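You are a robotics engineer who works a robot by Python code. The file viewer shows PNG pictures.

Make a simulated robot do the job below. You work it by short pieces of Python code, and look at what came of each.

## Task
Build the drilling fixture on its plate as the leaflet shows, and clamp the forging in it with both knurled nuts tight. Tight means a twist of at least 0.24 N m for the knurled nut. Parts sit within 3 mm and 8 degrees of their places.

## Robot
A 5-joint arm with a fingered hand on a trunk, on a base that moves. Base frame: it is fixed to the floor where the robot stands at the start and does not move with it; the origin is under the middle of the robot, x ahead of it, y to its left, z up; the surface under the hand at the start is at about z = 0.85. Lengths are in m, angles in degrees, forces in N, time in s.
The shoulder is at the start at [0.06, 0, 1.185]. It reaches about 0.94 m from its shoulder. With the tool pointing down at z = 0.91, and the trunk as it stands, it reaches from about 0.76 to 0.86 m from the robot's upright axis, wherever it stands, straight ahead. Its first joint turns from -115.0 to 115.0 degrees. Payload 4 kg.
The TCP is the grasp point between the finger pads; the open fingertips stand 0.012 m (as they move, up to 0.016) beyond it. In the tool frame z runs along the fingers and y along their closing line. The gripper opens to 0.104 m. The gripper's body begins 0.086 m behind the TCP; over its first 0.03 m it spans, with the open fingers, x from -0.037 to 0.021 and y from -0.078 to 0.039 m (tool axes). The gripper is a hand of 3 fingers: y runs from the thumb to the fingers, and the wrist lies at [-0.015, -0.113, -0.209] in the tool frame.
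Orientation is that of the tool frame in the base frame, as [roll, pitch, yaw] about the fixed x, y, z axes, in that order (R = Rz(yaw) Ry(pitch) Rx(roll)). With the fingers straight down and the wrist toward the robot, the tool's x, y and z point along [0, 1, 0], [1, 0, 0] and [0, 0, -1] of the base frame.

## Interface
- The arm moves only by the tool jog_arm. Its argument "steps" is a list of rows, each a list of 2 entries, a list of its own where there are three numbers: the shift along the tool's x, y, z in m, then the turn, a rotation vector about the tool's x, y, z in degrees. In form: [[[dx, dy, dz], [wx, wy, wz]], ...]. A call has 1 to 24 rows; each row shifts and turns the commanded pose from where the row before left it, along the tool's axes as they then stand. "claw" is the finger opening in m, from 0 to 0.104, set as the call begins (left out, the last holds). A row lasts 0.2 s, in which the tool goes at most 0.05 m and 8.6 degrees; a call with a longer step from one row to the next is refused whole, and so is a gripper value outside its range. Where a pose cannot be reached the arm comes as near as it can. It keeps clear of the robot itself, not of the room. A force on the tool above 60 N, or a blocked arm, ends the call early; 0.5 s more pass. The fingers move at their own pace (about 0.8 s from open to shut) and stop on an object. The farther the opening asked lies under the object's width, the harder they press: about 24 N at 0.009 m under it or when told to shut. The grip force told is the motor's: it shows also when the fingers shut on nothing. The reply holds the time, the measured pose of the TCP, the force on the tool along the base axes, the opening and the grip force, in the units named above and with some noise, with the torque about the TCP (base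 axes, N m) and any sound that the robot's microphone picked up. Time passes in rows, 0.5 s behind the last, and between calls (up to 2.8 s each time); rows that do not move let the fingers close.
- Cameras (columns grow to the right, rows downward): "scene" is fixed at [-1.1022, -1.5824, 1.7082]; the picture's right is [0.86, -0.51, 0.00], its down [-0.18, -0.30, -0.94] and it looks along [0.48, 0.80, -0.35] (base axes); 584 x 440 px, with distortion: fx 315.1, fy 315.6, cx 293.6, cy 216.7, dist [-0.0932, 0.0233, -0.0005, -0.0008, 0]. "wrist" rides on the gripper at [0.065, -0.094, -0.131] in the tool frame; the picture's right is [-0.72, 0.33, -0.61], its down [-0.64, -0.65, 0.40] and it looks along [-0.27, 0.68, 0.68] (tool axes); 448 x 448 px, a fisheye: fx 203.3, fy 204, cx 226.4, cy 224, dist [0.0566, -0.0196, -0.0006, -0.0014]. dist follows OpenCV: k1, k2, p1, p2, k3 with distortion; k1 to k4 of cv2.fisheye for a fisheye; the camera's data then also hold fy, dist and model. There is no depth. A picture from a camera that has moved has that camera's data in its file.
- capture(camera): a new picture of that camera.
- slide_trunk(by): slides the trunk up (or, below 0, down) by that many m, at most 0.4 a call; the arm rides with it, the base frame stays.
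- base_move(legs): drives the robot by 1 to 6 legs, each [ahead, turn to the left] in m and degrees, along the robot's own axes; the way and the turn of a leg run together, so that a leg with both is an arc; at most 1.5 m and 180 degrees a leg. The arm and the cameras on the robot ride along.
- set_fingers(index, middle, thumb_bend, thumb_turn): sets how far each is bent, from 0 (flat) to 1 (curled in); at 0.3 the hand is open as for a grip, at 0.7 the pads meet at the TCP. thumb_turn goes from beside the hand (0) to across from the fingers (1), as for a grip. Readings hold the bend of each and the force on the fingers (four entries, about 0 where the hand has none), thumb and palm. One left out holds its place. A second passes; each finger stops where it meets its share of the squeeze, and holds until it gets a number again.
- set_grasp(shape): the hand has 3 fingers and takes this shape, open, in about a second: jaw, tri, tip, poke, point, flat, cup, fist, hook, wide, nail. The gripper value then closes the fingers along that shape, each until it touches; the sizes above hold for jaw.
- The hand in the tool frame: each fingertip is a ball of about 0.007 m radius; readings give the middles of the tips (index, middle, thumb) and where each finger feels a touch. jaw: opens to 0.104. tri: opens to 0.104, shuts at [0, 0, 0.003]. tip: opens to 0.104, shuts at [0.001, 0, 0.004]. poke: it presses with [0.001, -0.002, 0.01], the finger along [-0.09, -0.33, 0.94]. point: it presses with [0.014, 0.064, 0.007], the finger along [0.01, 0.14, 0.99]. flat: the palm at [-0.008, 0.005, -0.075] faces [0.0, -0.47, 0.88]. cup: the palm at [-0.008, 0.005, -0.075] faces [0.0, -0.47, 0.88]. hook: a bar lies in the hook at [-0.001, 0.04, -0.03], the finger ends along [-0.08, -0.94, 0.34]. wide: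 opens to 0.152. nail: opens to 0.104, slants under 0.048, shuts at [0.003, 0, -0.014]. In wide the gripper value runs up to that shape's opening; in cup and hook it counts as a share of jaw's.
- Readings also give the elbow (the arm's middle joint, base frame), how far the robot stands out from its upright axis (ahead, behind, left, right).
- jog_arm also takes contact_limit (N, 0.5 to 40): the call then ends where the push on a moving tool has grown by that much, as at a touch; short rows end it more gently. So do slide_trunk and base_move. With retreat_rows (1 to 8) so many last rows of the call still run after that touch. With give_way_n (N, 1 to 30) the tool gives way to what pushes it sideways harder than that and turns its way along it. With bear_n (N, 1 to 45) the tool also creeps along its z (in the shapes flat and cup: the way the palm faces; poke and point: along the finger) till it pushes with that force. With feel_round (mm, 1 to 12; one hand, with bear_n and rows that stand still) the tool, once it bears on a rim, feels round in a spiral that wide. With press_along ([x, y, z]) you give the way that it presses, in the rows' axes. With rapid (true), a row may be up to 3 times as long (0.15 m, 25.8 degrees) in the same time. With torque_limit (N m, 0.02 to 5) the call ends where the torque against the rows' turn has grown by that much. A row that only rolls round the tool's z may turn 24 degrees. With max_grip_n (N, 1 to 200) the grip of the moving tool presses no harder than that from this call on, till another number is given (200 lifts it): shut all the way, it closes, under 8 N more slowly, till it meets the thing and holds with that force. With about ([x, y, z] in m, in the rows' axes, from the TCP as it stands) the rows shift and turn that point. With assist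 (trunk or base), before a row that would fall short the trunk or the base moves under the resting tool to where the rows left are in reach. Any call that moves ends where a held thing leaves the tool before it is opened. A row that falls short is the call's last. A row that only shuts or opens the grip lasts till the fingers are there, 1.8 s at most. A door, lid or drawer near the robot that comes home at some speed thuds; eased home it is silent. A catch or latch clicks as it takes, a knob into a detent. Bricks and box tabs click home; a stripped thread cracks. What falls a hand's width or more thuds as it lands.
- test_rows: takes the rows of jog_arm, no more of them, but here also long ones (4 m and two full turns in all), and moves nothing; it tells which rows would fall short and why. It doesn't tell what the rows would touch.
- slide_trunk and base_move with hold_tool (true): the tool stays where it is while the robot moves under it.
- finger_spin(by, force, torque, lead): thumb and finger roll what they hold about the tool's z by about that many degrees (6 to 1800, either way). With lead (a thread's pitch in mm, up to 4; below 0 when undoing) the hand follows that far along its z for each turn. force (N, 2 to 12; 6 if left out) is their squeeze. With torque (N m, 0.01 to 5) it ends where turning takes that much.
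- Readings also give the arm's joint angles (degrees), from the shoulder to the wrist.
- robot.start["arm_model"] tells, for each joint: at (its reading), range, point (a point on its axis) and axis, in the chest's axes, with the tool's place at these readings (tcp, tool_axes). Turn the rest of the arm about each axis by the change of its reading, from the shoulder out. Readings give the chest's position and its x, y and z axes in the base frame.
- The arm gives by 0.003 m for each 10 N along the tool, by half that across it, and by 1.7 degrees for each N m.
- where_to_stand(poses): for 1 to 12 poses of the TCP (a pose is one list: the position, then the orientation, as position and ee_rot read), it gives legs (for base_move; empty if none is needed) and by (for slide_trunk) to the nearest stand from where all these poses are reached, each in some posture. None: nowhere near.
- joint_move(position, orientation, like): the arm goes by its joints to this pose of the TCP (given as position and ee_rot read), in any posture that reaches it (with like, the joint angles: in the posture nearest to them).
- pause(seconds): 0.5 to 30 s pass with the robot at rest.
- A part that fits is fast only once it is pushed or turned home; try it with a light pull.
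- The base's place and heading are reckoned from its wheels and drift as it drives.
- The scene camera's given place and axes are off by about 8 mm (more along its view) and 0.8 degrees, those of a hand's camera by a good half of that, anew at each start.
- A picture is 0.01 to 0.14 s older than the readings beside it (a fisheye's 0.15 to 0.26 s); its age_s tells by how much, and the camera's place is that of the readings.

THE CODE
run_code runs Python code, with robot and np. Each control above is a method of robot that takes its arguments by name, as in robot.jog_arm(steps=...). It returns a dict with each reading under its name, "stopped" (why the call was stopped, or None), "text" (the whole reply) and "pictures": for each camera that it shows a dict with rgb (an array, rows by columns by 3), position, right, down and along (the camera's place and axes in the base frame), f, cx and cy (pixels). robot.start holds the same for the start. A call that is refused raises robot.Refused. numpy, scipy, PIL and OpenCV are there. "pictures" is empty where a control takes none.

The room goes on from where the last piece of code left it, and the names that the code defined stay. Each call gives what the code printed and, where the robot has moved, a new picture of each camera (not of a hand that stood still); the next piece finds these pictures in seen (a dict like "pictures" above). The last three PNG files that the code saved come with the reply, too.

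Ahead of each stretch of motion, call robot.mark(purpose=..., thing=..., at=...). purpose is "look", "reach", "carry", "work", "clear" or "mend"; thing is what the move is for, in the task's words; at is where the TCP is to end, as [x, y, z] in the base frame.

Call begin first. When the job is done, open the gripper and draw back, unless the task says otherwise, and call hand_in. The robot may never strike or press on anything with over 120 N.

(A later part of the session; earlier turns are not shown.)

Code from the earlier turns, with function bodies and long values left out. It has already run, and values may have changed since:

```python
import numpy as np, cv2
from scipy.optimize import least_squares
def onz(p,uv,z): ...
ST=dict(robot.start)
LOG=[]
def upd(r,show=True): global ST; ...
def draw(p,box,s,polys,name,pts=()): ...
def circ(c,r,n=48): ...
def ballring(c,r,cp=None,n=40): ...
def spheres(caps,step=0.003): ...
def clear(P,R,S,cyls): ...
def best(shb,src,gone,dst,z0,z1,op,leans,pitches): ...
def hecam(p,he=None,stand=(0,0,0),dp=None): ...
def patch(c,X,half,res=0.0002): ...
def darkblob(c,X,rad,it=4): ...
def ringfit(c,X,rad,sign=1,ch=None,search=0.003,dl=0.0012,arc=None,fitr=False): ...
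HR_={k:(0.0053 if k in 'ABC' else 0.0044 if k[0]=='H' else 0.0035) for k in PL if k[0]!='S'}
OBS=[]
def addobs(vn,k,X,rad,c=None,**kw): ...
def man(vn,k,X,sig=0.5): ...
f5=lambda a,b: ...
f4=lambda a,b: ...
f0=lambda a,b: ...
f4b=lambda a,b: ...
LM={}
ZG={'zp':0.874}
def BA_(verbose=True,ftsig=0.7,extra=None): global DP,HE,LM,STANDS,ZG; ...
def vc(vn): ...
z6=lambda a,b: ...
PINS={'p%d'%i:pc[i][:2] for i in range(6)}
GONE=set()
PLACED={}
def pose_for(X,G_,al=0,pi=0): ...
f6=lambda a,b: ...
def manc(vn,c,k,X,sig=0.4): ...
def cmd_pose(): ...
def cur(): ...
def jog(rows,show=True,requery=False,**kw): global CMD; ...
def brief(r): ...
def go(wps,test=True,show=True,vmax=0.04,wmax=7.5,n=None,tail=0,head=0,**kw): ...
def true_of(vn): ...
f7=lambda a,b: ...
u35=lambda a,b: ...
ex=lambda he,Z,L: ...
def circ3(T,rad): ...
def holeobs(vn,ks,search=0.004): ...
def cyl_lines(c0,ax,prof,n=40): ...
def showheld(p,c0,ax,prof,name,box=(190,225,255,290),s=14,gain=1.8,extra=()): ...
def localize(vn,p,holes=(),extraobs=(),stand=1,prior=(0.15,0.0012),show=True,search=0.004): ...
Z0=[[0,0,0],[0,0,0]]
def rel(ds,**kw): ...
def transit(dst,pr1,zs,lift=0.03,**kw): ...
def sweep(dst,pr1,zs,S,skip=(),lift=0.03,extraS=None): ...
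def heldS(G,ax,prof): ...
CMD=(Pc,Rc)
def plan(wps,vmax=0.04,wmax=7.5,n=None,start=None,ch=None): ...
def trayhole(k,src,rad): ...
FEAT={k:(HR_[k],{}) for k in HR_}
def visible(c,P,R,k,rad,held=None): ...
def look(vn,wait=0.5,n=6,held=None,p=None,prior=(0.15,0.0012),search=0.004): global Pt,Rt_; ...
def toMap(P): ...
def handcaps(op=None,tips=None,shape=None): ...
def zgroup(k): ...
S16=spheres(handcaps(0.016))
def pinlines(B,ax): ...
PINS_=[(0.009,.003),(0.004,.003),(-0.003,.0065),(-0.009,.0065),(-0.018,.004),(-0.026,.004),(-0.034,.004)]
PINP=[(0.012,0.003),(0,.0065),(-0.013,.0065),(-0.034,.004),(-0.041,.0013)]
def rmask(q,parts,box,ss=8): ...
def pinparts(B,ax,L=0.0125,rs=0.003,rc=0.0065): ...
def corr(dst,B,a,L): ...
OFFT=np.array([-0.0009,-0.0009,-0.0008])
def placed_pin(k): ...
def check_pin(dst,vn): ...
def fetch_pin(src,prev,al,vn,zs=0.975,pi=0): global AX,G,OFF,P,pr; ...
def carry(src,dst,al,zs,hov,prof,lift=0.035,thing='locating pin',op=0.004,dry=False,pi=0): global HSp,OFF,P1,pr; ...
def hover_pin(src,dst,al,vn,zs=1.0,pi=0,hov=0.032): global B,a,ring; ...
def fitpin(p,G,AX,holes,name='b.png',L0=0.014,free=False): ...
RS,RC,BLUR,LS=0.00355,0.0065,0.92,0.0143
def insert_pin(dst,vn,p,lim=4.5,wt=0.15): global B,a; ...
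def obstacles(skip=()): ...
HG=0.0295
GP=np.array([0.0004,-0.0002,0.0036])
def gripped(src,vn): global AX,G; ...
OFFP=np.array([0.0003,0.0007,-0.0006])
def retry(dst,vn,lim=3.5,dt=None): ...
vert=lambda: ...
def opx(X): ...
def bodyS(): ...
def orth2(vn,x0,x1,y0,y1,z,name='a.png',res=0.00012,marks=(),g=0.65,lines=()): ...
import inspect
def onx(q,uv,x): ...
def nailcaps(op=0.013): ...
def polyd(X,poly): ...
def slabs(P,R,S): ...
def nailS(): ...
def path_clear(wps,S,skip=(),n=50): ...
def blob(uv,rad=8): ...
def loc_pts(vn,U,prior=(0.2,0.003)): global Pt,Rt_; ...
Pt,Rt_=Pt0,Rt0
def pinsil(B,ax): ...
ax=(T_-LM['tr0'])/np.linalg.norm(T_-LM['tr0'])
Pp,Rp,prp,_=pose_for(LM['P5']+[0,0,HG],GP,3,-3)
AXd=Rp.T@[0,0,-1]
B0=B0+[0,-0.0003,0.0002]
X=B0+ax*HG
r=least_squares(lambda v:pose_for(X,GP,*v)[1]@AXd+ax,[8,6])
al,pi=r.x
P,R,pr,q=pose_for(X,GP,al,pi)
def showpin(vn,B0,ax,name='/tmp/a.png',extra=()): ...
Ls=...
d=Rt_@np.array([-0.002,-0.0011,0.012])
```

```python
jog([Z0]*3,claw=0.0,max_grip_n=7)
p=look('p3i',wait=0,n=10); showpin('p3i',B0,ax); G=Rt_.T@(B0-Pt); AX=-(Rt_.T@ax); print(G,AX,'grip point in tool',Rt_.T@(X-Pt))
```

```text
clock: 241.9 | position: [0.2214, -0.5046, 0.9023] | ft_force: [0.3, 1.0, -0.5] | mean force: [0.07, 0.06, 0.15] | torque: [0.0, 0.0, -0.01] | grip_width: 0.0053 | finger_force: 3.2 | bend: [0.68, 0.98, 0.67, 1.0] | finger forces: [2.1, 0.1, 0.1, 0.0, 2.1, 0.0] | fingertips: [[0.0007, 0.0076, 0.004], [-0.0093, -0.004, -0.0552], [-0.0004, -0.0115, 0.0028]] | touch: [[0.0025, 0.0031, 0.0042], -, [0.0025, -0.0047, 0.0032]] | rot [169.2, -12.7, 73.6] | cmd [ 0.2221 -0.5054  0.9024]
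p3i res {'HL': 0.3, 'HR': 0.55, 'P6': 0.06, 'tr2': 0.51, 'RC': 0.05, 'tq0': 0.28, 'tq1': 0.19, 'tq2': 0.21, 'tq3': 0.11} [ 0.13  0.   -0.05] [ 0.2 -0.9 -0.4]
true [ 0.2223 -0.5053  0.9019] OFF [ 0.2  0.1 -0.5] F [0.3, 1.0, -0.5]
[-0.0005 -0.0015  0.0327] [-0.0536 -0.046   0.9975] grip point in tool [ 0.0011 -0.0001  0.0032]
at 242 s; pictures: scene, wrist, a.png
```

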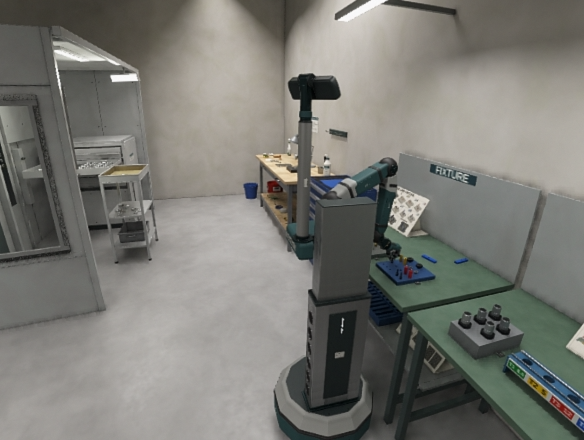

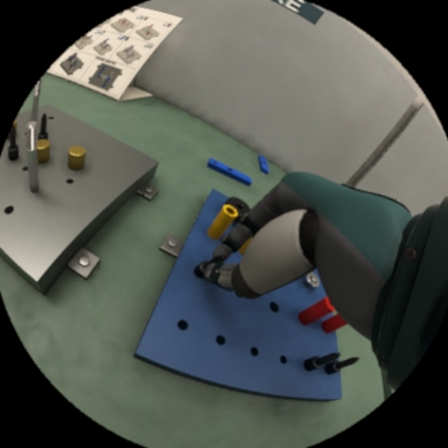

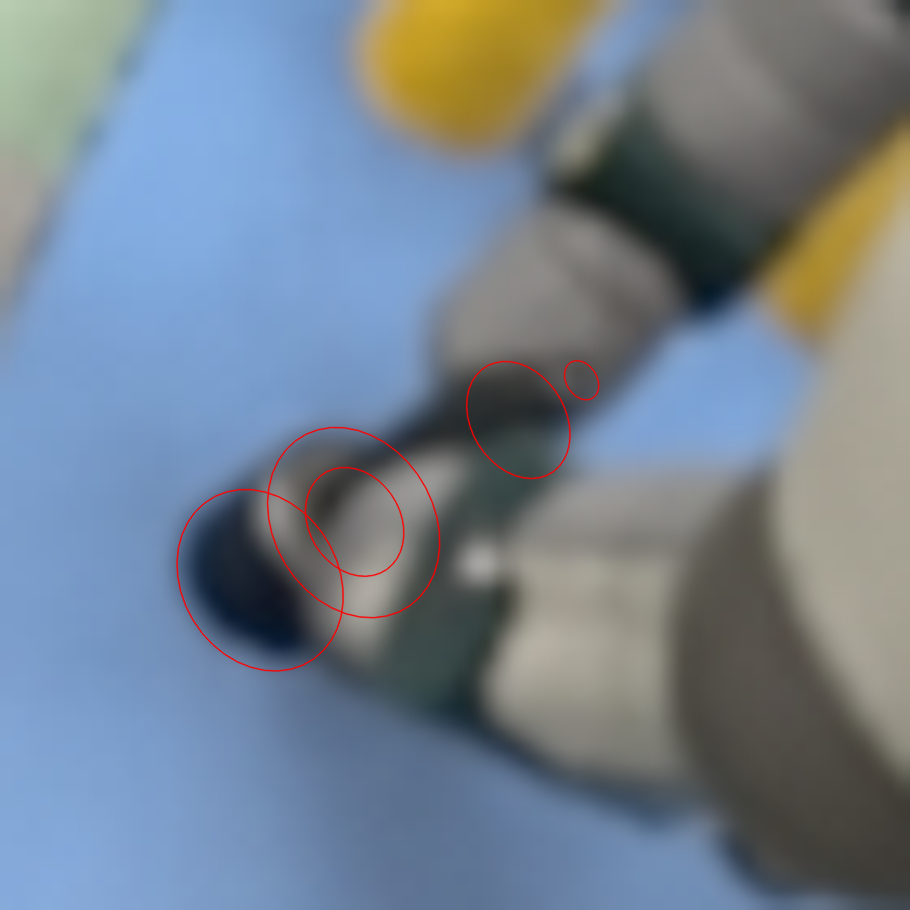

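```python
for i in range(3):
    upd(robot.pause(seconds=0.5),False); print(ST['grip_width'],ST['finger forces'],ST['fingertips'][0],ST['fingertips'][2],ST['touch'],ST['mean force'])
p=look('p3j',wait=0,n=10); T=np.array(ST['fingertips']); cp=vc('p3j')['position']
showpin('p3j',B0,ax,extra=[(ballring(Pt+Rt_@T[0],0.007,cp,32),(0,255,255)),(ballring(Pt+Rt_@T[2],0.0075,cp,32),(0,255,255))])
```

```text
0.0052 [2.7, 0.0, 0.0, 0.1, 2.4, 0.0] [0.0007, 0.0076, 0.004] [-0.0004, -0.0115, 0.0028] [[0.0021, 0.0041, 0.0042], None, [0.0028, -0.0047, 0.0032]] [0.46, -0.15, -0.17]
0.0052 [2.7, 0.0, 0.1, 0.0, 2.5, 0.1] [0.0007, 0.0076, 0.004] [-0.0004, -0.0115, 0.0028] [[0.0015, 0.0032, 0.004], None, [0.0026, -0.0045, 0.0029]] [0.01, -0.31, -0.21]
0.0052 [2.6, 0.1, 0.0, 0.0, 2.5, 0.0] [0.0007, 0.0076, 0.004] [-0.0004, -0.0115, 0.0028] [[0.0018, 0.0033, 0.0036], None, [0.0019, -0.0055, 0.0024]] [-0.15, -0.29, 0.24]
p3j res {'HL': 0.31, 'HR': 0.43, 'P6': 0.22, 'tr2': 0.53, 'RC': 0.06, 'tq0': 0.32, 'tq1': 0.21, 'tq2': 0.25, 'tq3': 0.13} [ 0.15 -0.03 -0.07] [ 0.2 -1.  -0.2]
true [ 0.2223 -0.5053  0.9021] OFF [ 0.2  0.1 -0.3] F [0.2, -0.9, -0.1]
at 243 s; pictures: scene, wrist, a.png
```

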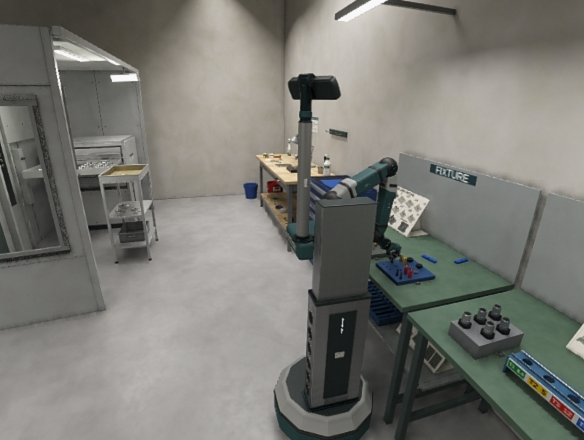

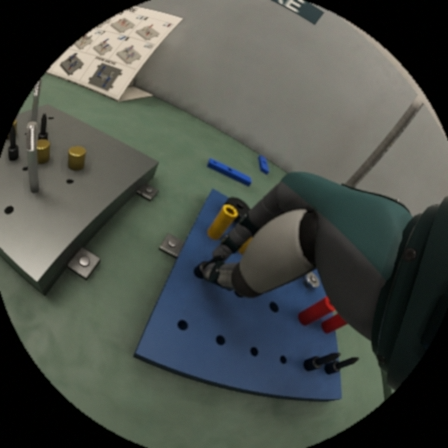

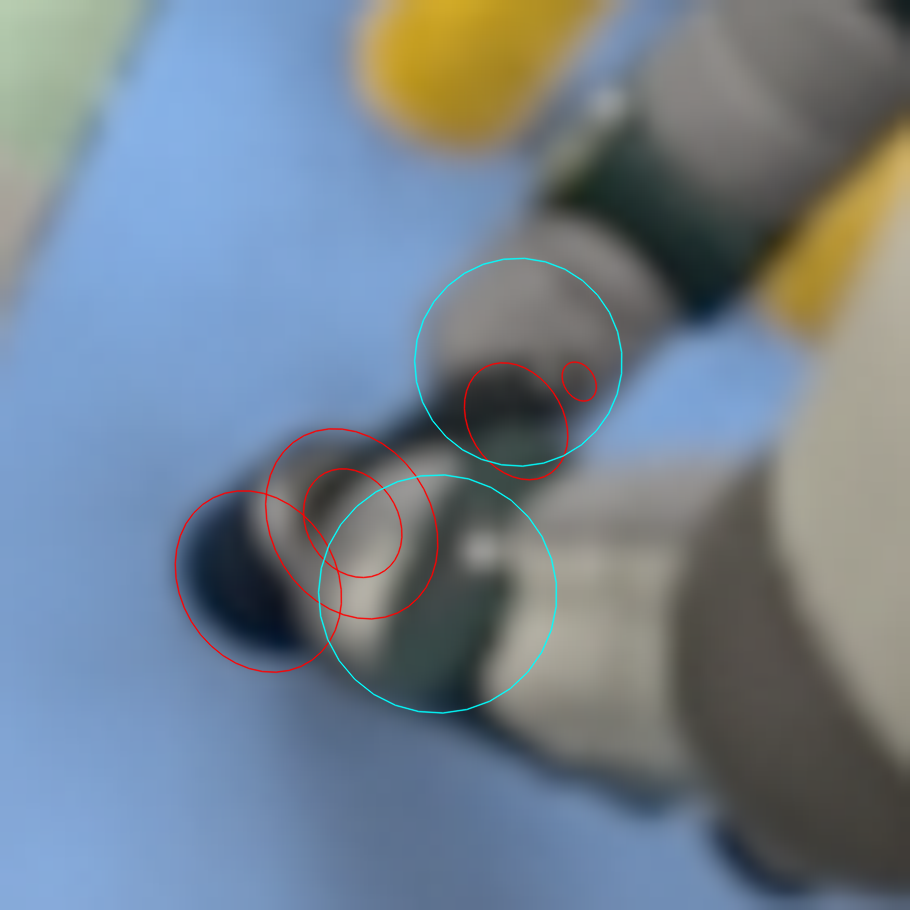

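```python
GP=np.array([-0.0003,-0.0005,0.0036])
jog([Z0],claw=0.012,show=False)
d=Rt_@np.array([0.0022,-0.0003,-0.0003]); rel([d*.5,d*.5,d*0],show=False)
jog([Z0]*3,claw=0.0,max_grip_n=8)
upd(robot.pause(seconds=0.5),False); print(ST['grip_width'],ST['finger forces'],ST['fingertips'][0],ST['fingertips'][2],ST['touch'],ST['mean force'])
p=look('p3k',wait=0,n=10); showpin('p3k',B0,ax); print('grip point in tool',Rt_.T@(X-Pt))
```

```text
clock: 247.2 | position: [0.2227, -0.5032, 0.9027] | ft_force: [0.1, -0.3, -0.5] | mean force: [0.16, 0.06, 0.2] | torque: [-0.02, -0.04, 0.03] | grip_width: 0.006 | finger_force: 7.7 | bend: [0.69, 0.98, 0.67, 1.0] | finger forces: [7.2, 0.0, 0.0, 0.1, 7.2, 0.1] | fingertips: [[0.0009, 0.0082, 0.0042], [-0.008, -0.0035, -0.0548], [-0.0002, -0.0101, 0.0021]] | touch: [[0.0012, 0.0027, 0.0035], -, [-0.0002, -0.004, 0.0028]] | rot [169.2, -12.8, 73.8] | cmd [ 0.2223 -0.5033  0.9031]
0.006 [7.1, 0.0, 0.0, 0.0, 7.2, 0.1] [0.0009, 0.0082, 0.0042] [-0.0002, -0.0101, 0.0021] [[0.0012, 0.0025, 0.004], None, [-0.0005, -0.0054, 0.0028]] [-0.19, -0.07, 0.04]
p3k res {'HL': 0.33, 'HR': 0.41, 'P6': 0.07, 'tr2': 0.5, 'RC': 0.04, 'tq0': 0.2, 'tq1': 0.28, 'tq2': 0.23, 'tq3': 0.05} [ 0.14 -0.01  0.  ] [-1.   0.6  0.9]
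true [ 0.2223 -0.5037  0.9027] OFF [-0.1 -0.4 -0.5] F [-0.2, 0.6, -0.3]
grip point in tool [-0.0006  0.0003  0.0037]
at 248 s; pictures: scene, wrist, a.png
```

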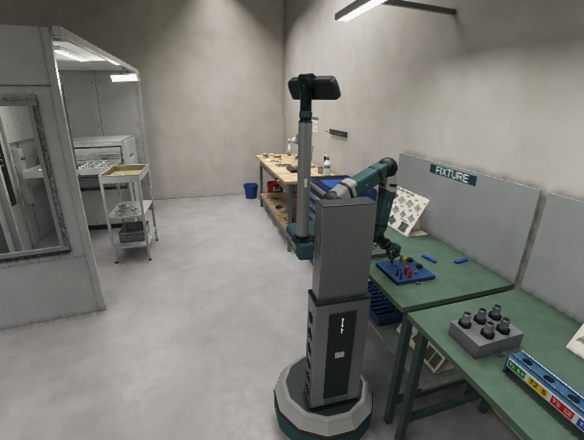

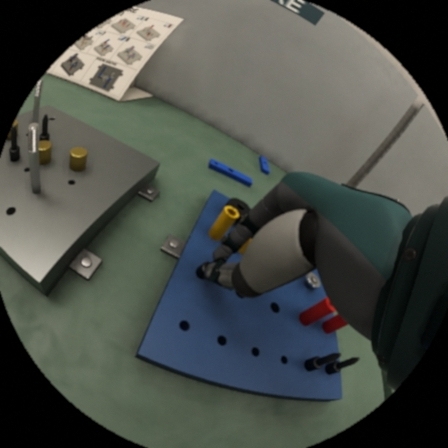

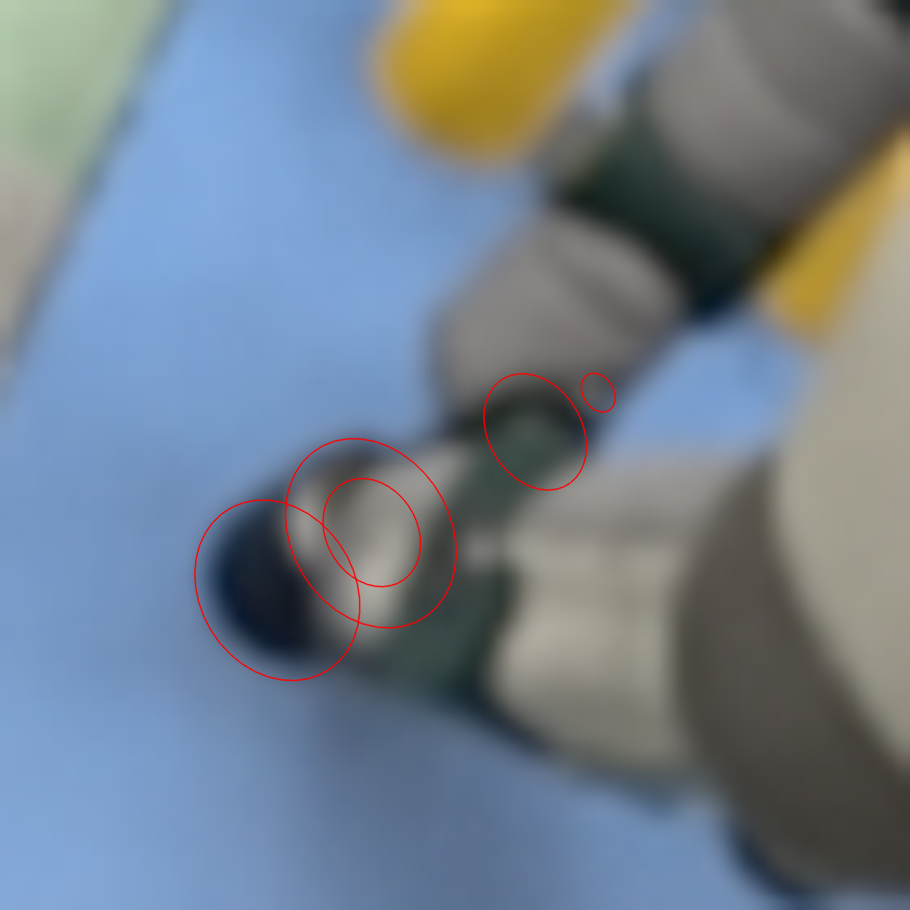

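```python
GP=np.array([-0.0006,-0.0005,0.0036])
G=Rt_.T@(B0-Pt); AX=-(Rt_.T@ax); g_=G-AX*HG; g_[1]=-0.0006; AX=(G-g_)/np.linalg.norm(G-g_); print(G,AX)
r=least_squares(lambda v:pose_for(LM['P5'],G,*v)[1]@AX-[0,0,-1],[3,-3]); al,pi=r.x; print(al,pi)
GONE.add('p3'); HSp=heldS(G,AX,PINS_); P1,R1,pr,q=pose_for(LM['P5'],G,al,pi); pre=P1+[0,0,0.030]
print('at the hole',clear(P1,R1,spheres(handcaps(0.016)),obstacles()))
pr0=np.array(cur()[2:]); OFF=OFFP.copy(); P0=CMD[0]+OFF
wps=[np.r_[P0+ax*0.012,pr0],np.r_[P0+ax*0.028,pr0],np.r_[0.235,-0.45,0.98,(pr0+pr)/2],np.r_[0.268,-0.34,1.0,pr],np.r_[pre[:2],0.985,pr],np.r_[pre,pr]]
print(path_clear(wps,np.r_[spheres(handcaps(0.006)),HSp]))
robot.mark(purpose='carry',thing='locating pin',at=P1.tolist())
go(wps,vmax=0.035)
FEAT['P5']=(0.0035,{}); p=look('P5f',held=HSp,n=12); FEAT.pop('P5'); print(ST['finger forces'],ST['touch'],ST['grip_width'])
B,a=fitpin(p,G,AX,[k for k in HR_ if k not in PLACED],L0=LS,name='/tmp/b.png'); corr('P5',B,a,LS); print('axis',Rt_@a,LS,RS,RC)
showheld(p,B,a,[(LS,0.003)]+PINP[1:],'/tmp/a.png',box=(175,230,245,300),s=13,gain=1.4,extra=[((circ(LM['P5'],0.0035)-Pt)@Rt_,(255,0,0))])
```

```text
[-0.0023 -0.001   0.0331] [-0.0565 -0.0137  0.9983]
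3.2359936158778546 -0.7930097862011923
at the hole (np.float64(0.004587678637073469), 'B')
((np.float64(11.3), 'B', 49), {'plate': 18.0, 'tray': -11.3, 'bench': 10.2})
clock: 250.9 | position: [0.2738, -0.2872, 0.9417] | ft_force: [-1.0, 0.2, -0.6] | torque: [0.01, 0.01, -0.02] | grip_width: 0.0059 | finger_force: 8.1 | bend: [0.69, 1.0, 0.67, 1.0] | finger forces: [7.0, 0.0, 0.0, 0.1, 7.0, 0.0] | fingertips: [[0.0003, 0.0068, 0.0042], [-0.0077, -0.0018, -0.0581], [-0.0002, -0.0101, 0.0021]] | touch: [[0.0011, 0.0034, 0.0036], -, [-0.0003, -0.0046, 0.0027]] | rot [179.2, -3.4, 106.1] | cmd [ 0.2735 -0.2865  0.9406]
P5f res {'HL': 0.26, 'HR': 0.01, 'P2': 0.11, 's0': 0.18, 's1': 0.02, 'w0': 0.1, 'tr1': 0.16, 'RA': 0.08, 'P5': 0.08} [-0.03  0.02  0.01] [-0.5  0.9  0.1]
true [ 0.2742 -0.2858  0.9407] OFF [0.7 0.7 0.1] F [0.5, -0.3, -0.3]
[7.0, 0.0, 0.1, 0.0, 7.0, 0.0] [[0.0014, 0.0032, 0.0042], None, [0.0005, -0.0051, 0.0027]] 0.0059
pin fit [-0.2   0.81 -0.03  0.31] rms 2.49 end [-3.1  -0.89 47.39]
end above plate 16.5 mm, shift [-0.6 -0.1]
axis [-0.0393  0.0026 -0.9992] 0.0143 0.00355 0.0065
at 251 s; pictures: scene, wrist, b.png, a.png
```

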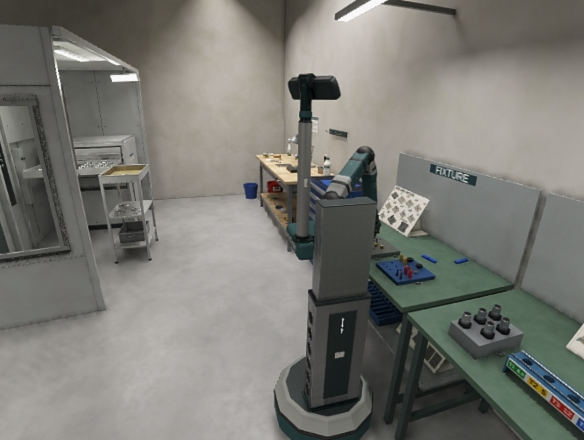

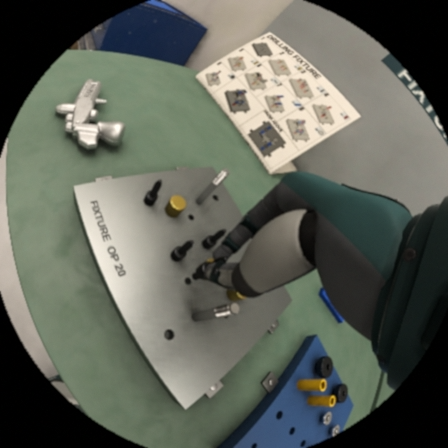

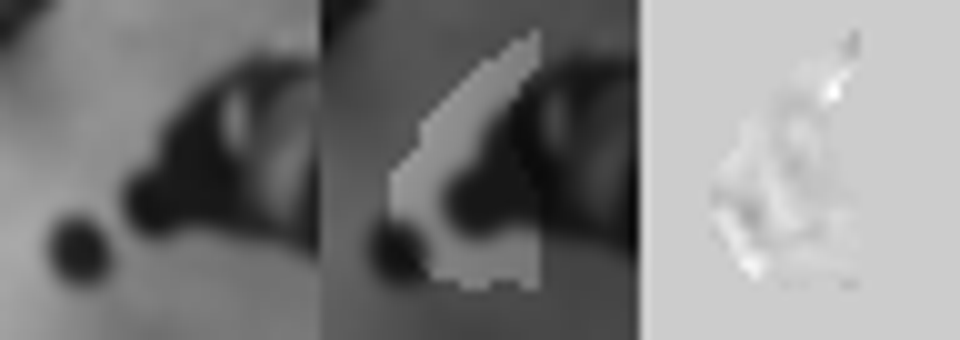

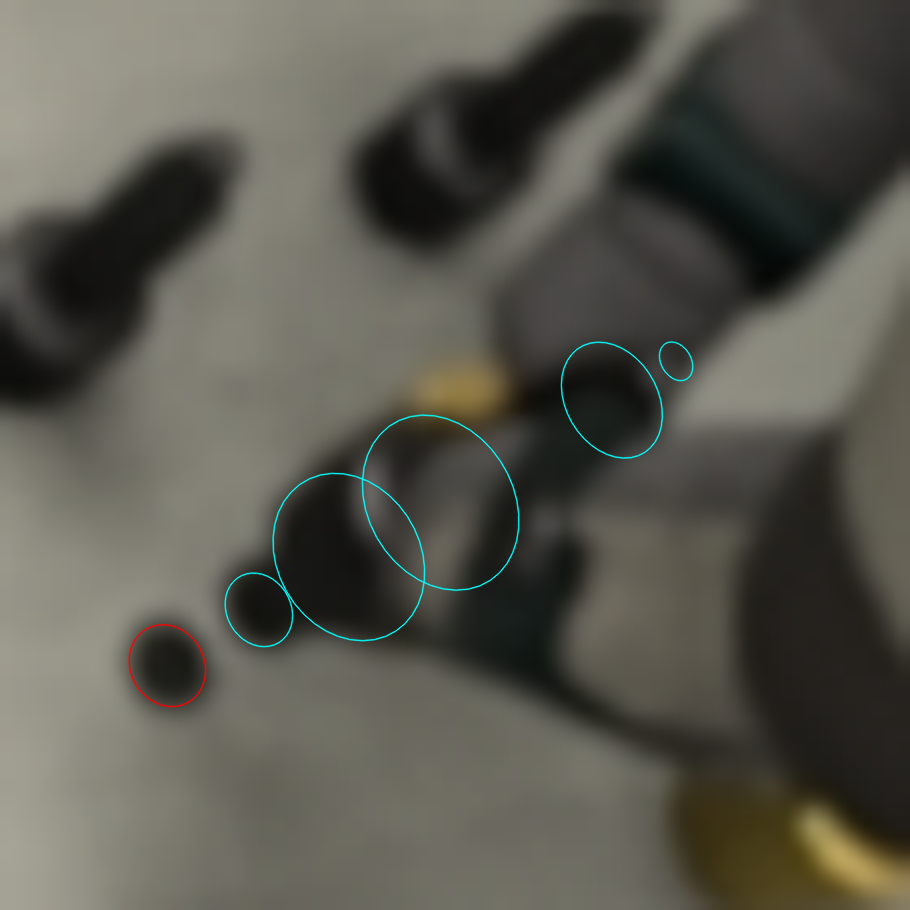

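```python
robot.mark(purpose='work',thing='locating pin',at=P1.tolist())
d=np.array([0.0,-0.0002,0])
rows=[d+[0,0,-0.004],[0,0,-0.005],[0,0,-0.004],[0,0,-0.002]]+[[0,0,-0.0013]]*4+[[0,0,-0.002],[0,0,-0.003],[0,0,-0.003],[0,0,-0.002],[0,0,-0.0015],[0,0,-0.0015]]
r=rel(rows,contact_limit=3.0)
hgt=check_pin('P5','P5g'); print(ST['finger forces'],ST['touch'],ST['grip_width'])
```

```text
clock: 254.9 | position: [0.2736, -0.2875, 0.9087] | ft_force: [-0.9, -0.6, 1.7] | torque: [-0.02, -0.02, -0.01] | grip_width: 0.0048 | finger_force: 7.1 | bend: [0.68, 1.0, 0.67, 1.0] | finger forces: [7.1, 0.1, 0.0, 0.0, 7.2, 0.0] | fingertips: [[0.0001, 0.0082, 0.0043], [-0.0077, -0.0018, -0.0581], [0.0014, -0.0101, 0.0017]] | touch: [[0.0009, 0.004, 0.0032], -, [0.0006, -0.004, 0.0026]] | stopped in row 14: the force on the tool changed by as much as was asked; the commanded pose now lies on the row's line, as far along as the tool got | rot [179.2, -3.4, 106.1] | cmd [ 0.2741 -0.2867  0.9091]
P5g res {'HL': 0.11, 'HR': 0.03, 'P2': 0.07, 's0': 0.28, 's1': 0.24, 'RA': 0.04} [ 0.   -0.   -0.03] [-1.  -0.5  0.2]
true [ 0.274  -0.2865  0.9092] OFF [-0.1  0.2  0.1] F [-0.4, 0.0, 1.9]
hole in tool [-0.0015 -0.0009  0.0324] shoulder above plate -0.8 mm
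[7.1, 0.0, 0.0, 0.1, 7.3, 0.0] [[0.0012, 0.0042, 0.0043], None, [0.0011, -0.0038, 0.003]] 0.0048
at 255 s; pictures: scene, wrist, a.png
```

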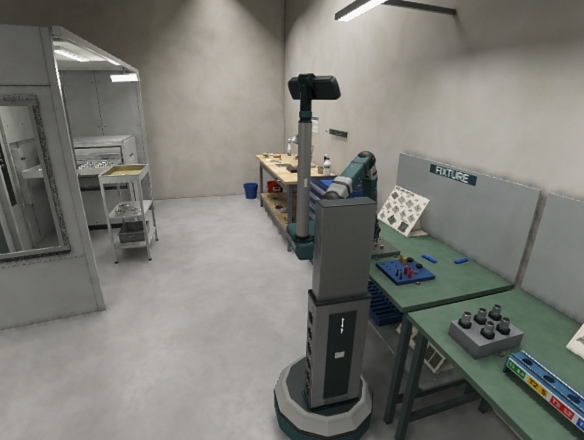

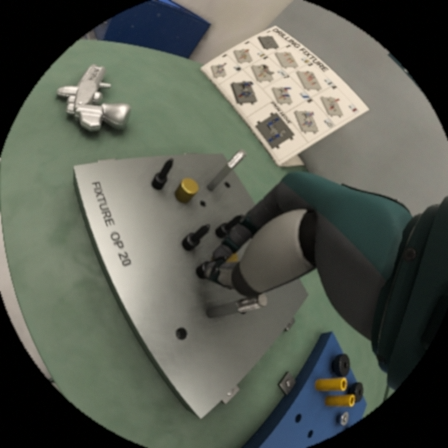

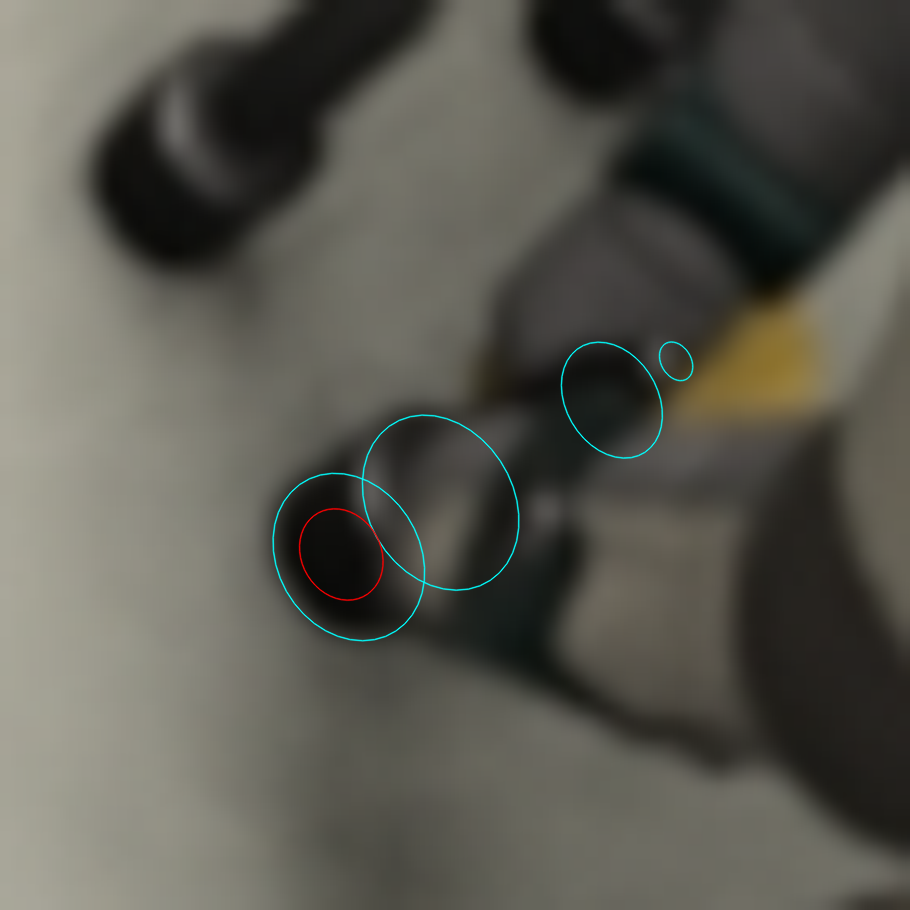

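```python
placed_pin('P5'); FEAT['tr0']=(0.0056,{'sign':1,'ch':(0.3,0.5,1)})
def to_pin(src,prev,al,vn,zs=0.985,pi=-3,lift=0.05,up_=None):
    global OFF,P,pr,R
    OFF=OFFT.copy(); P,R,pr,q=pose_for(np.r_[PINS[src],ZG['zt']+HG],GP,al,pi); pre=P+[0,0,0.014]
    s=sweep(pre,pr,zs,S16,[prev,src],lift=lift); print('sweep',s,q.round(0)); assert s[0]>1.5
    robot.mark(purpose='clear',thing='locating pin',at=(Pt+[0,0,0.05]).tolist())
    rel([[0,0,0],[0,0,0.001]],claw=0.018,show=False)
    robot.mark(purpose='reach',thing='locating pin',at=P.tolist())
    transit(pre,pr,zs,lift=lift,show=False)
    look(vn,n=10); print('err',((pre-Pt)*1e3).round(1)); showpin(vn,np.r_[PINS[src],ZG['zt']],np.array([0,0,1.]))
to_pin('p4','P5',0,'p4a')
```

```text
sweep (np.float64(4.6), 'B', 0) [ 96.  52.   0. 138.   0. -51.  -0.]
p4a res {'s0': 0.16, 's1': 0.01, 'h0': 0.3, 'w0': 0.11, 'tr1': 0.15, 'tr2': 0.29, 'tq0': 0.26, 'tq1': 0.29, 'tq2': 0.3, 'tq3': 0.25, 'tr0': 0.33} [-0.   -0.12 -0.1 ] [-0.8 -0.4  0.7]
true [ 0.1408 -0.6186  0.9184] OFF [-1.8 -1.7 -1. ] F [-1.1, -0.3, 0.2]
err [0.9 0.8 0.2]
at 261 s; pictures: scene, wrist, a.png
```

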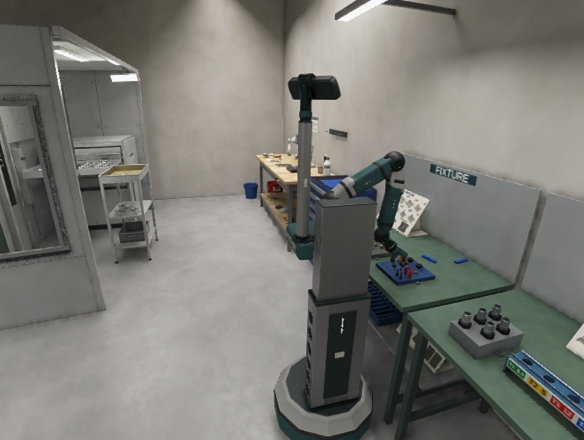

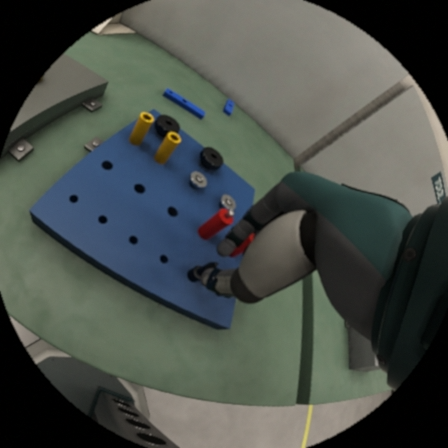

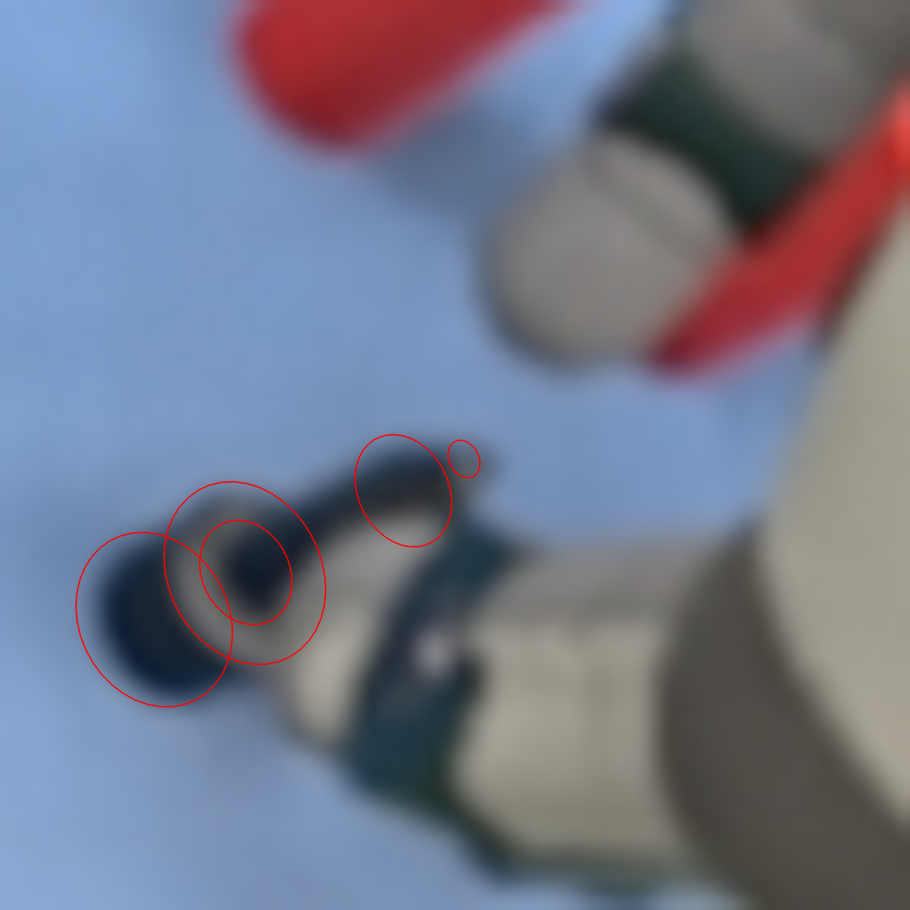

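```python
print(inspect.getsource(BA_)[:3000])
for k in('tq0','tq1','tq2','tq3','tr0','tr1','tr2'):
    o=[(vc(a[0]),a[2]) for a in OBS if a[1]==k]
    Y=np.array([onz(c_,uv_,ZG['zt'])[0] for c_,uv_ in o]); print(k,len(o),((np.median(Y,0)-LM[k])*1e3).round(2),(Y.std(0)*1e3).round(2),'last',((Y[-1]-LM[k])*1e3).round(2))
c=vc('p4a')
f=lambda a,b:(np.array([a,b])+.5)/13-.5+[180,228]
print(onz(c,f(167,620),ZG['zt'])[0][:2]-PINS['p4'],onz(c,f(256,575),ZG['zt']+0.0135)[0][:2]-PINS['p4'],onz(c,f(478,466),ZG['zt']+0.041)[0][:2]-PINS['p4'])
```

```text
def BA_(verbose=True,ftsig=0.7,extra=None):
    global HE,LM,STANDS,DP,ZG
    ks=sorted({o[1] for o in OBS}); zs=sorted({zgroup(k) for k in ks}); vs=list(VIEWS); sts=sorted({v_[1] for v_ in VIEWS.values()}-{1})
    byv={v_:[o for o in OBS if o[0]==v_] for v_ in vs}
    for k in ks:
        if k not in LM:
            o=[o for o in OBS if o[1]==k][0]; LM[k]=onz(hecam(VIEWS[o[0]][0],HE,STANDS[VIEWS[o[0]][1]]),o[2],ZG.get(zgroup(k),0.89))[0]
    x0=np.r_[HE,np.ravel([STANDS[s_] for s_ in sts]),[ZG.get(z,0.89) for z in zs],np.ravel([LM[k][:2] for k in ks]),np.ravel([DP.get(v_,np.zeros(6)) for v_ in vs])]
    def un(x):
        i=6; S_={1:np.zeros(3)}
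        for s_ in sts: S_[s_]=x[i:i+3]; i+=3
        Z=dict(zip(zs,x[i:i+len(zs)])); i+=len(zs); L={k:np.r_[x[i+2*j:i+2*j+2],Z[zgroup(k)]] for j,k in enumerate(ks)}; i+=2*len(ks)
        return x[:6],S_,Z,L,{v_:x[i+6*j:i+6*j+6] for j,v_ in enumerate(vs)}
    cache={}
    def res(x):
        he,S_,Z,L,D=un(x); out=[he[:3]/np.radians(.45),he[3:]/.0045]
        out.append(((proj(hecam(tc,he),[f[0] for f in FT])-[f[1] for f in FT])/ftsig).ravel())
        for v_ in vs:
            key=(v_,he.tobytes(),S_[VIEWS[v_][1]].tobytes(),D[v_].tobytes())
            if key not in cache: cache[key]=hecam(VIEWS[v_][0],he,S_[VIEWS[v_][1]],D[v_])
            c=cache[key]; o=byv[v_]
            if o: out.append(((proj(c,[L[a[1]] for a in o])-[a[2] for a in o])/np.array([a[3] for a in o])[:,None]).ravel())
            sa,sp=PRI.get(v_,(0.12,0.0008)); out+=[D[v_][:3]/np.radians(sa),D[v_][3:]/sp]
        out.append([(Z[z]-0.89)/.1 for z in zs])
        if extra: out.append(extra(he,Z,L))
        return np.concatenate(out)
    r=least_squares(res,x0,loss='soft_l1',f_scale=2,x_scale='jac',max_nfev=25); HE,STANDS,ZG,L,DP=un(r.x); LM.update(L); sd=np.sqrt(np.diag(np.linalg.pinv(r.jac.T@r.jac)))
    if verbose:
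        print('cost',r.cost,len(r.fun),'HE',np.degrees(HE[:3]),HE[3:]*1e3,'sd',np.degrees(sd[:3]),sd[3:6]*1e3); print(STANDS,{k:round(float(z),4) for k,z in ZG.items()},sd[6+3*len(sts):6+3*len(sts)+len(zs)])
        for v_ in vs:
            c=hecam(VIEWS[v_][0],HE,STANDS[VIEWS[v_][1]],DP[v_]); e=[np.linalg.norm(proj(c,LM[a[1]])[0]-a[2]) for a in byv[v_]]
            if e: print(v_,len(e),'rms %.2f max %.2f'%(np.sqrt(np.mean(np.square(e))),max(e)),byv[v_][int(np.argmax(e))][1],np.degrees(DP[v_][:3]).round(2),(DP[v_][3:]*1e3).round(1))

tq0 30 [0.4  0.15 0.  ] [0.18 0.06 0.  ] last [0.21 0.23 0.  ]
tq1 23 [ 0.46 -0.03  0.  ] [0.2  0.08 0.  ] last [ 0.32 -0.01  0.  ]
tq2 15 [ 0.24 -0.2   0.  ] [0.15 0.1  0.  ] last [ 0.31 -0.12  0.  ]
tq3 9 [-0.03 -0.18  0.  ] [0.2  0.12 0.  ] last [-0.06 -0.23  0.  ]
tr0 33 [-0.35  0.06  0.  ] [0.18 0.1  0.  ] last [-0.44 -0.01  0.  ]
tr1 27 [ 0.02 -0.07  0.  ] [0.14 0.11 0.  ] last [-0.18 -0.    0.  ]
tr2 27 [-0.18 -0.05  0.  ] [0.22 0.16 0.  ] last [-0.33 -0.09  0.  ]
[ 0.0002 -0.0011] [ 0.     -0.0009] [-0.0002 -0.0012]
at 261 s; pictures: none, as the robot has not moved
```

```python
for k in('tq0','tq1','tq2','tq3','tr0','tr1','tr2'):
    Y=np.array([onz(vc(a[0]),a[2],ZG['zt'])[0] for a in OBS if a[1]==k]); LM[k]=np.median(Y,0)
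PINS['p4']=np.array([0.1413,-0.6191]); PINS['p5']=np.array([0.1332,-0.6521]); LM['q4'][:2]=PINS['p4']; LM['q5'][:2]=PINS['p5']
def down_pin(src,al,vn,pi=-3):
    global OFF,P,R,pr
    P,R,pr,q=pose_for(np.r_[PINS[src],ZG['zt']+HG],GP,al,pi); OFF=0.3*(Pt-CMD[0])+0.7*OFFT
    go([np.r_[P,pr]],vmax=0.006,show=False)
    look(vn,n=10); g=Rt_.T@(np.r_[PINS[src],ZG['zt']+HG]-Pt); print('grip point',(g*1e3).round(1)); showpin(vn,np.r_[PINS[src],ZG['zt']],np.array([0,0,1.])); return g
def shut_pin(src,vn,d=None):
    global G,AX
    if d is not None: rel([Rt_@d*.6,Rt_@d*.4],show=False)
    jog([Z0]*3,claw=0.0,max_grip_n=8)
    look(vn,wait=0,n=8); G=Rt_.T@(np.r_[PINS[src],ZG['zt']]-Pt); AX=Rt_.T@[0,0,-1]; print(G,AX,'grip point',(G-AX*HG)*1e3)
g=down_pin('p4',0,'p4b')
if abs(g[0]-GP[0])<0.0006 and abs(g[1]-GP[1])<0.001: shut_pin('p4','p4c')
```

```text
p4b res {'s0': 0.08, 's1': 0.2, 'w0': 0.71, 'tr1': 0.15, 'tr2': 0.08, 'tq0': 0.09, 'tq1': 0.09, 'tq2': 0.2, 'tq3': 0.2, 'tr0': 0.15} [ 0.09 -0.05 -0.02] [-0.4 -1.7  0.2]
true [ 0.1417 -0.6188  0.9052] OFF [-1.3 -1.3 -0.3] F [0.7, 0.1, 0.5]
grip point [-0.4 -0.5  4.2]
clock: 264.4 | position: [0.1435, -0.6182, 0.9053] | ft_force: [0.1, 1.2, -0.4] | mean force: [0.09, -0.01, 0.12] | torque: [0.03, -0.03, 0.0] | grip_width: 0.0038 | finger_force: 7.8 | bend: [0.69, 0.98, 0.68, 1.0] | finger forces: [7.7, 0.0, 0.0, 0.0, 7.7, 0.1] | fingertips: [[0.0018, 0.0073, 0.0037], [-0.0091, -0.0032, -0.0558], [0.0, -0.0109, 0.0026]] | touch: [[0.0013, 0.0029, 0.0041], -, [-0.0005, -0.0056, 0.0027]] | rot [177.2, 0.1, 68.5] | cmd [ 0.143  -0.6175  0.9054]
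p4c res {'s0': 0.1, 's1': 0.18, 'w0': 0.81, 'tr1': 0.16, 'tr2': 0.08, 'tq0': 0.06, 'tq1': 0.07, 'tq2': 0.11, 'tq3': 0.2, 'tr0': 0.11} [ 0.09 -0.05 -0.03] [-0.4 -1.7  0.3]
true [ 0.1417 -0.6189  0.9051] OFF [-1.3 -1.3 -0.3] F [0.1, 1.2, -0.4]
[-0.0004 -0.0019  0.0336] [-0.0008 -0.0471  0.9989] grip point [-0.3684 -0.4694  4.1374]
at 264 s; pictures: scene, wrist, a.png
```

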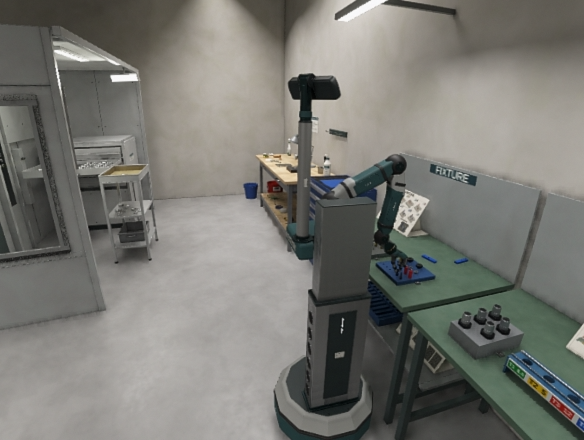

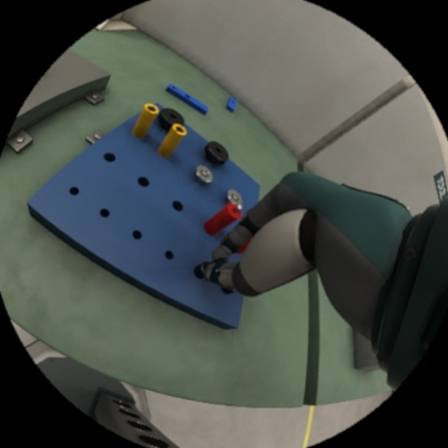

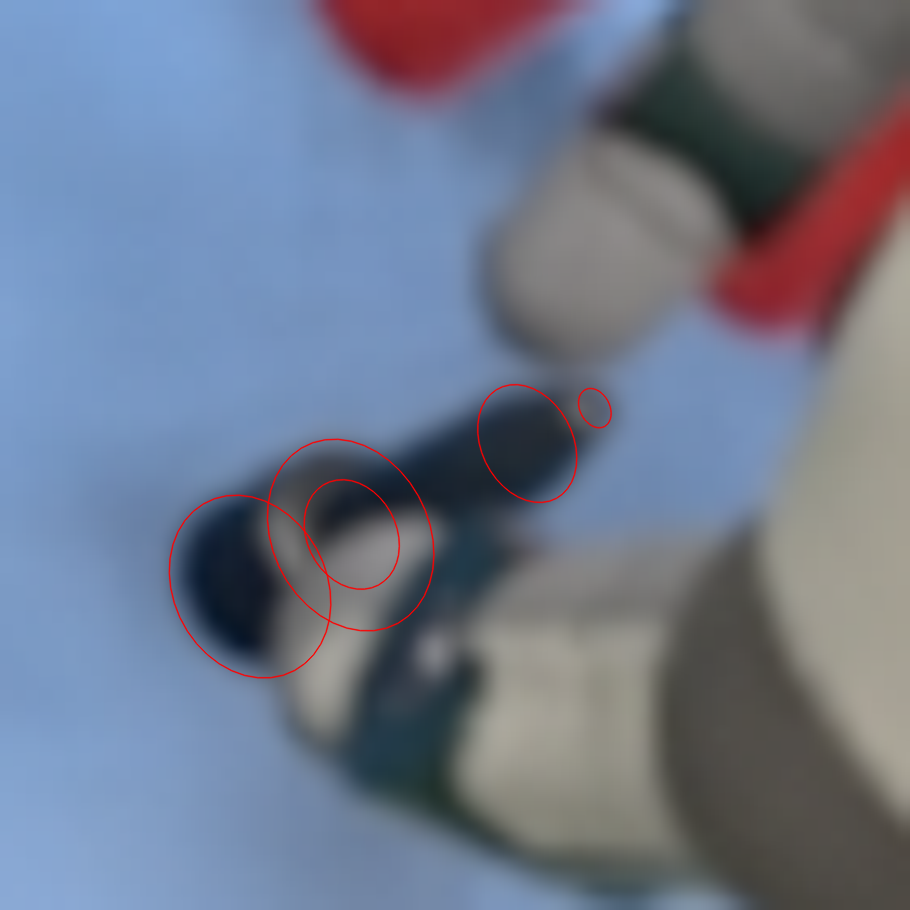

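```python
def hover2(src,dst,al,vn,pi=-3,hov=0.030,zs=1.0):
    global B,a
    carry(src,dst,al,zs,hov,PINS_,pi=pi); trayhole('tq'+src[1],'q'+src[1],0.0036)
    p=look(vn,held=HSp,n=12); FEAT.pop(dst,None); print(ST['finger forces'],ST['touch'],ST['grip_width'])
    B,a=fitpin(p,G,AX,[k for k in HR_ if k not in PLACED],L0=LS,name='/tmp/b.png'); d,h=corr(dst,B,a,LS); print('axis',Rt_@a)
    showheld(p,B,a,[(LS,0.003)]+PINP[1:],'/tmp/a.png',box=(175,230,245,300),s=13,gain=1.4,extra=[((circ(LM[dst],0.0035)-Pt)@Rt_,(255,0,0))]); return d,h
d,h=hover2('p4','P6',0,'P6a')
```

```text
sweep (np.float64(12.8), 'h0', 0)
clock: 267.8 | position: [0.2799, -0.3429, 0.9426] | ft_force: [0.1, 0.0, 0.6] | torque: [0.0, 0.02, -0.04] | grip_width: 0.001 | finger_force: 8.4 | bend: [0.68, 1.0, 0.68, 1.0] | finger forces: [7.7, 0.0, 0.0, 0.0, 7.5, 0.0] | fingertips: [[0.0011, 0.006, 0.0043], [-0.0083, -0.0023, -0.0591], [0.0008, -0.0097, 0.0032]] | touch: [[0.0012, 0.0019, 0.0038], -, [0.0007, -0.0057, 0.0045]] | rot [177.0, -0.2, 104.5] | cmd [ 0.2798 -0.3448  0.941 ]
P6a res {'HL': 0.19, 'HR': 0.06, 'P2': 0.1, 'P6': 0.17, 's0': 0.27, 's1': 0.16, 'w0': 0.25, 'w1': 0.25, 'tr1': 0.09, 'tr2': 0.17, 'RA': 0.07, 'RB': 0.27, 'tq0': 0.26, 'tr0': 0.1} [-0.02  0.01  0.01] [-0.  -0.9  1.3]
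true [ 0.2806 -0.3432  0.9424] OFF [0.8 1.6 1.3] F [-0.6, -0.9, -0.5]
[7.6, 0.1, 0.0, 0.1, 7.6, 0.0] [[0.0017, 0.0028, 0.0034], None, [0.0015, -0.0043, 0.0037]] 0.001
pin fit [ 0.76 -0.21  0.72 -0.6 ] rms 9.21 end [ 0.32 -3.13 47.87]
end above plate 17.6 mm, shift [ 0.4 -1.5]
axis [-0.025  -0.0067 -0.9997]
at 268 s; pictures: scene, wrist, b.png, a.png
```

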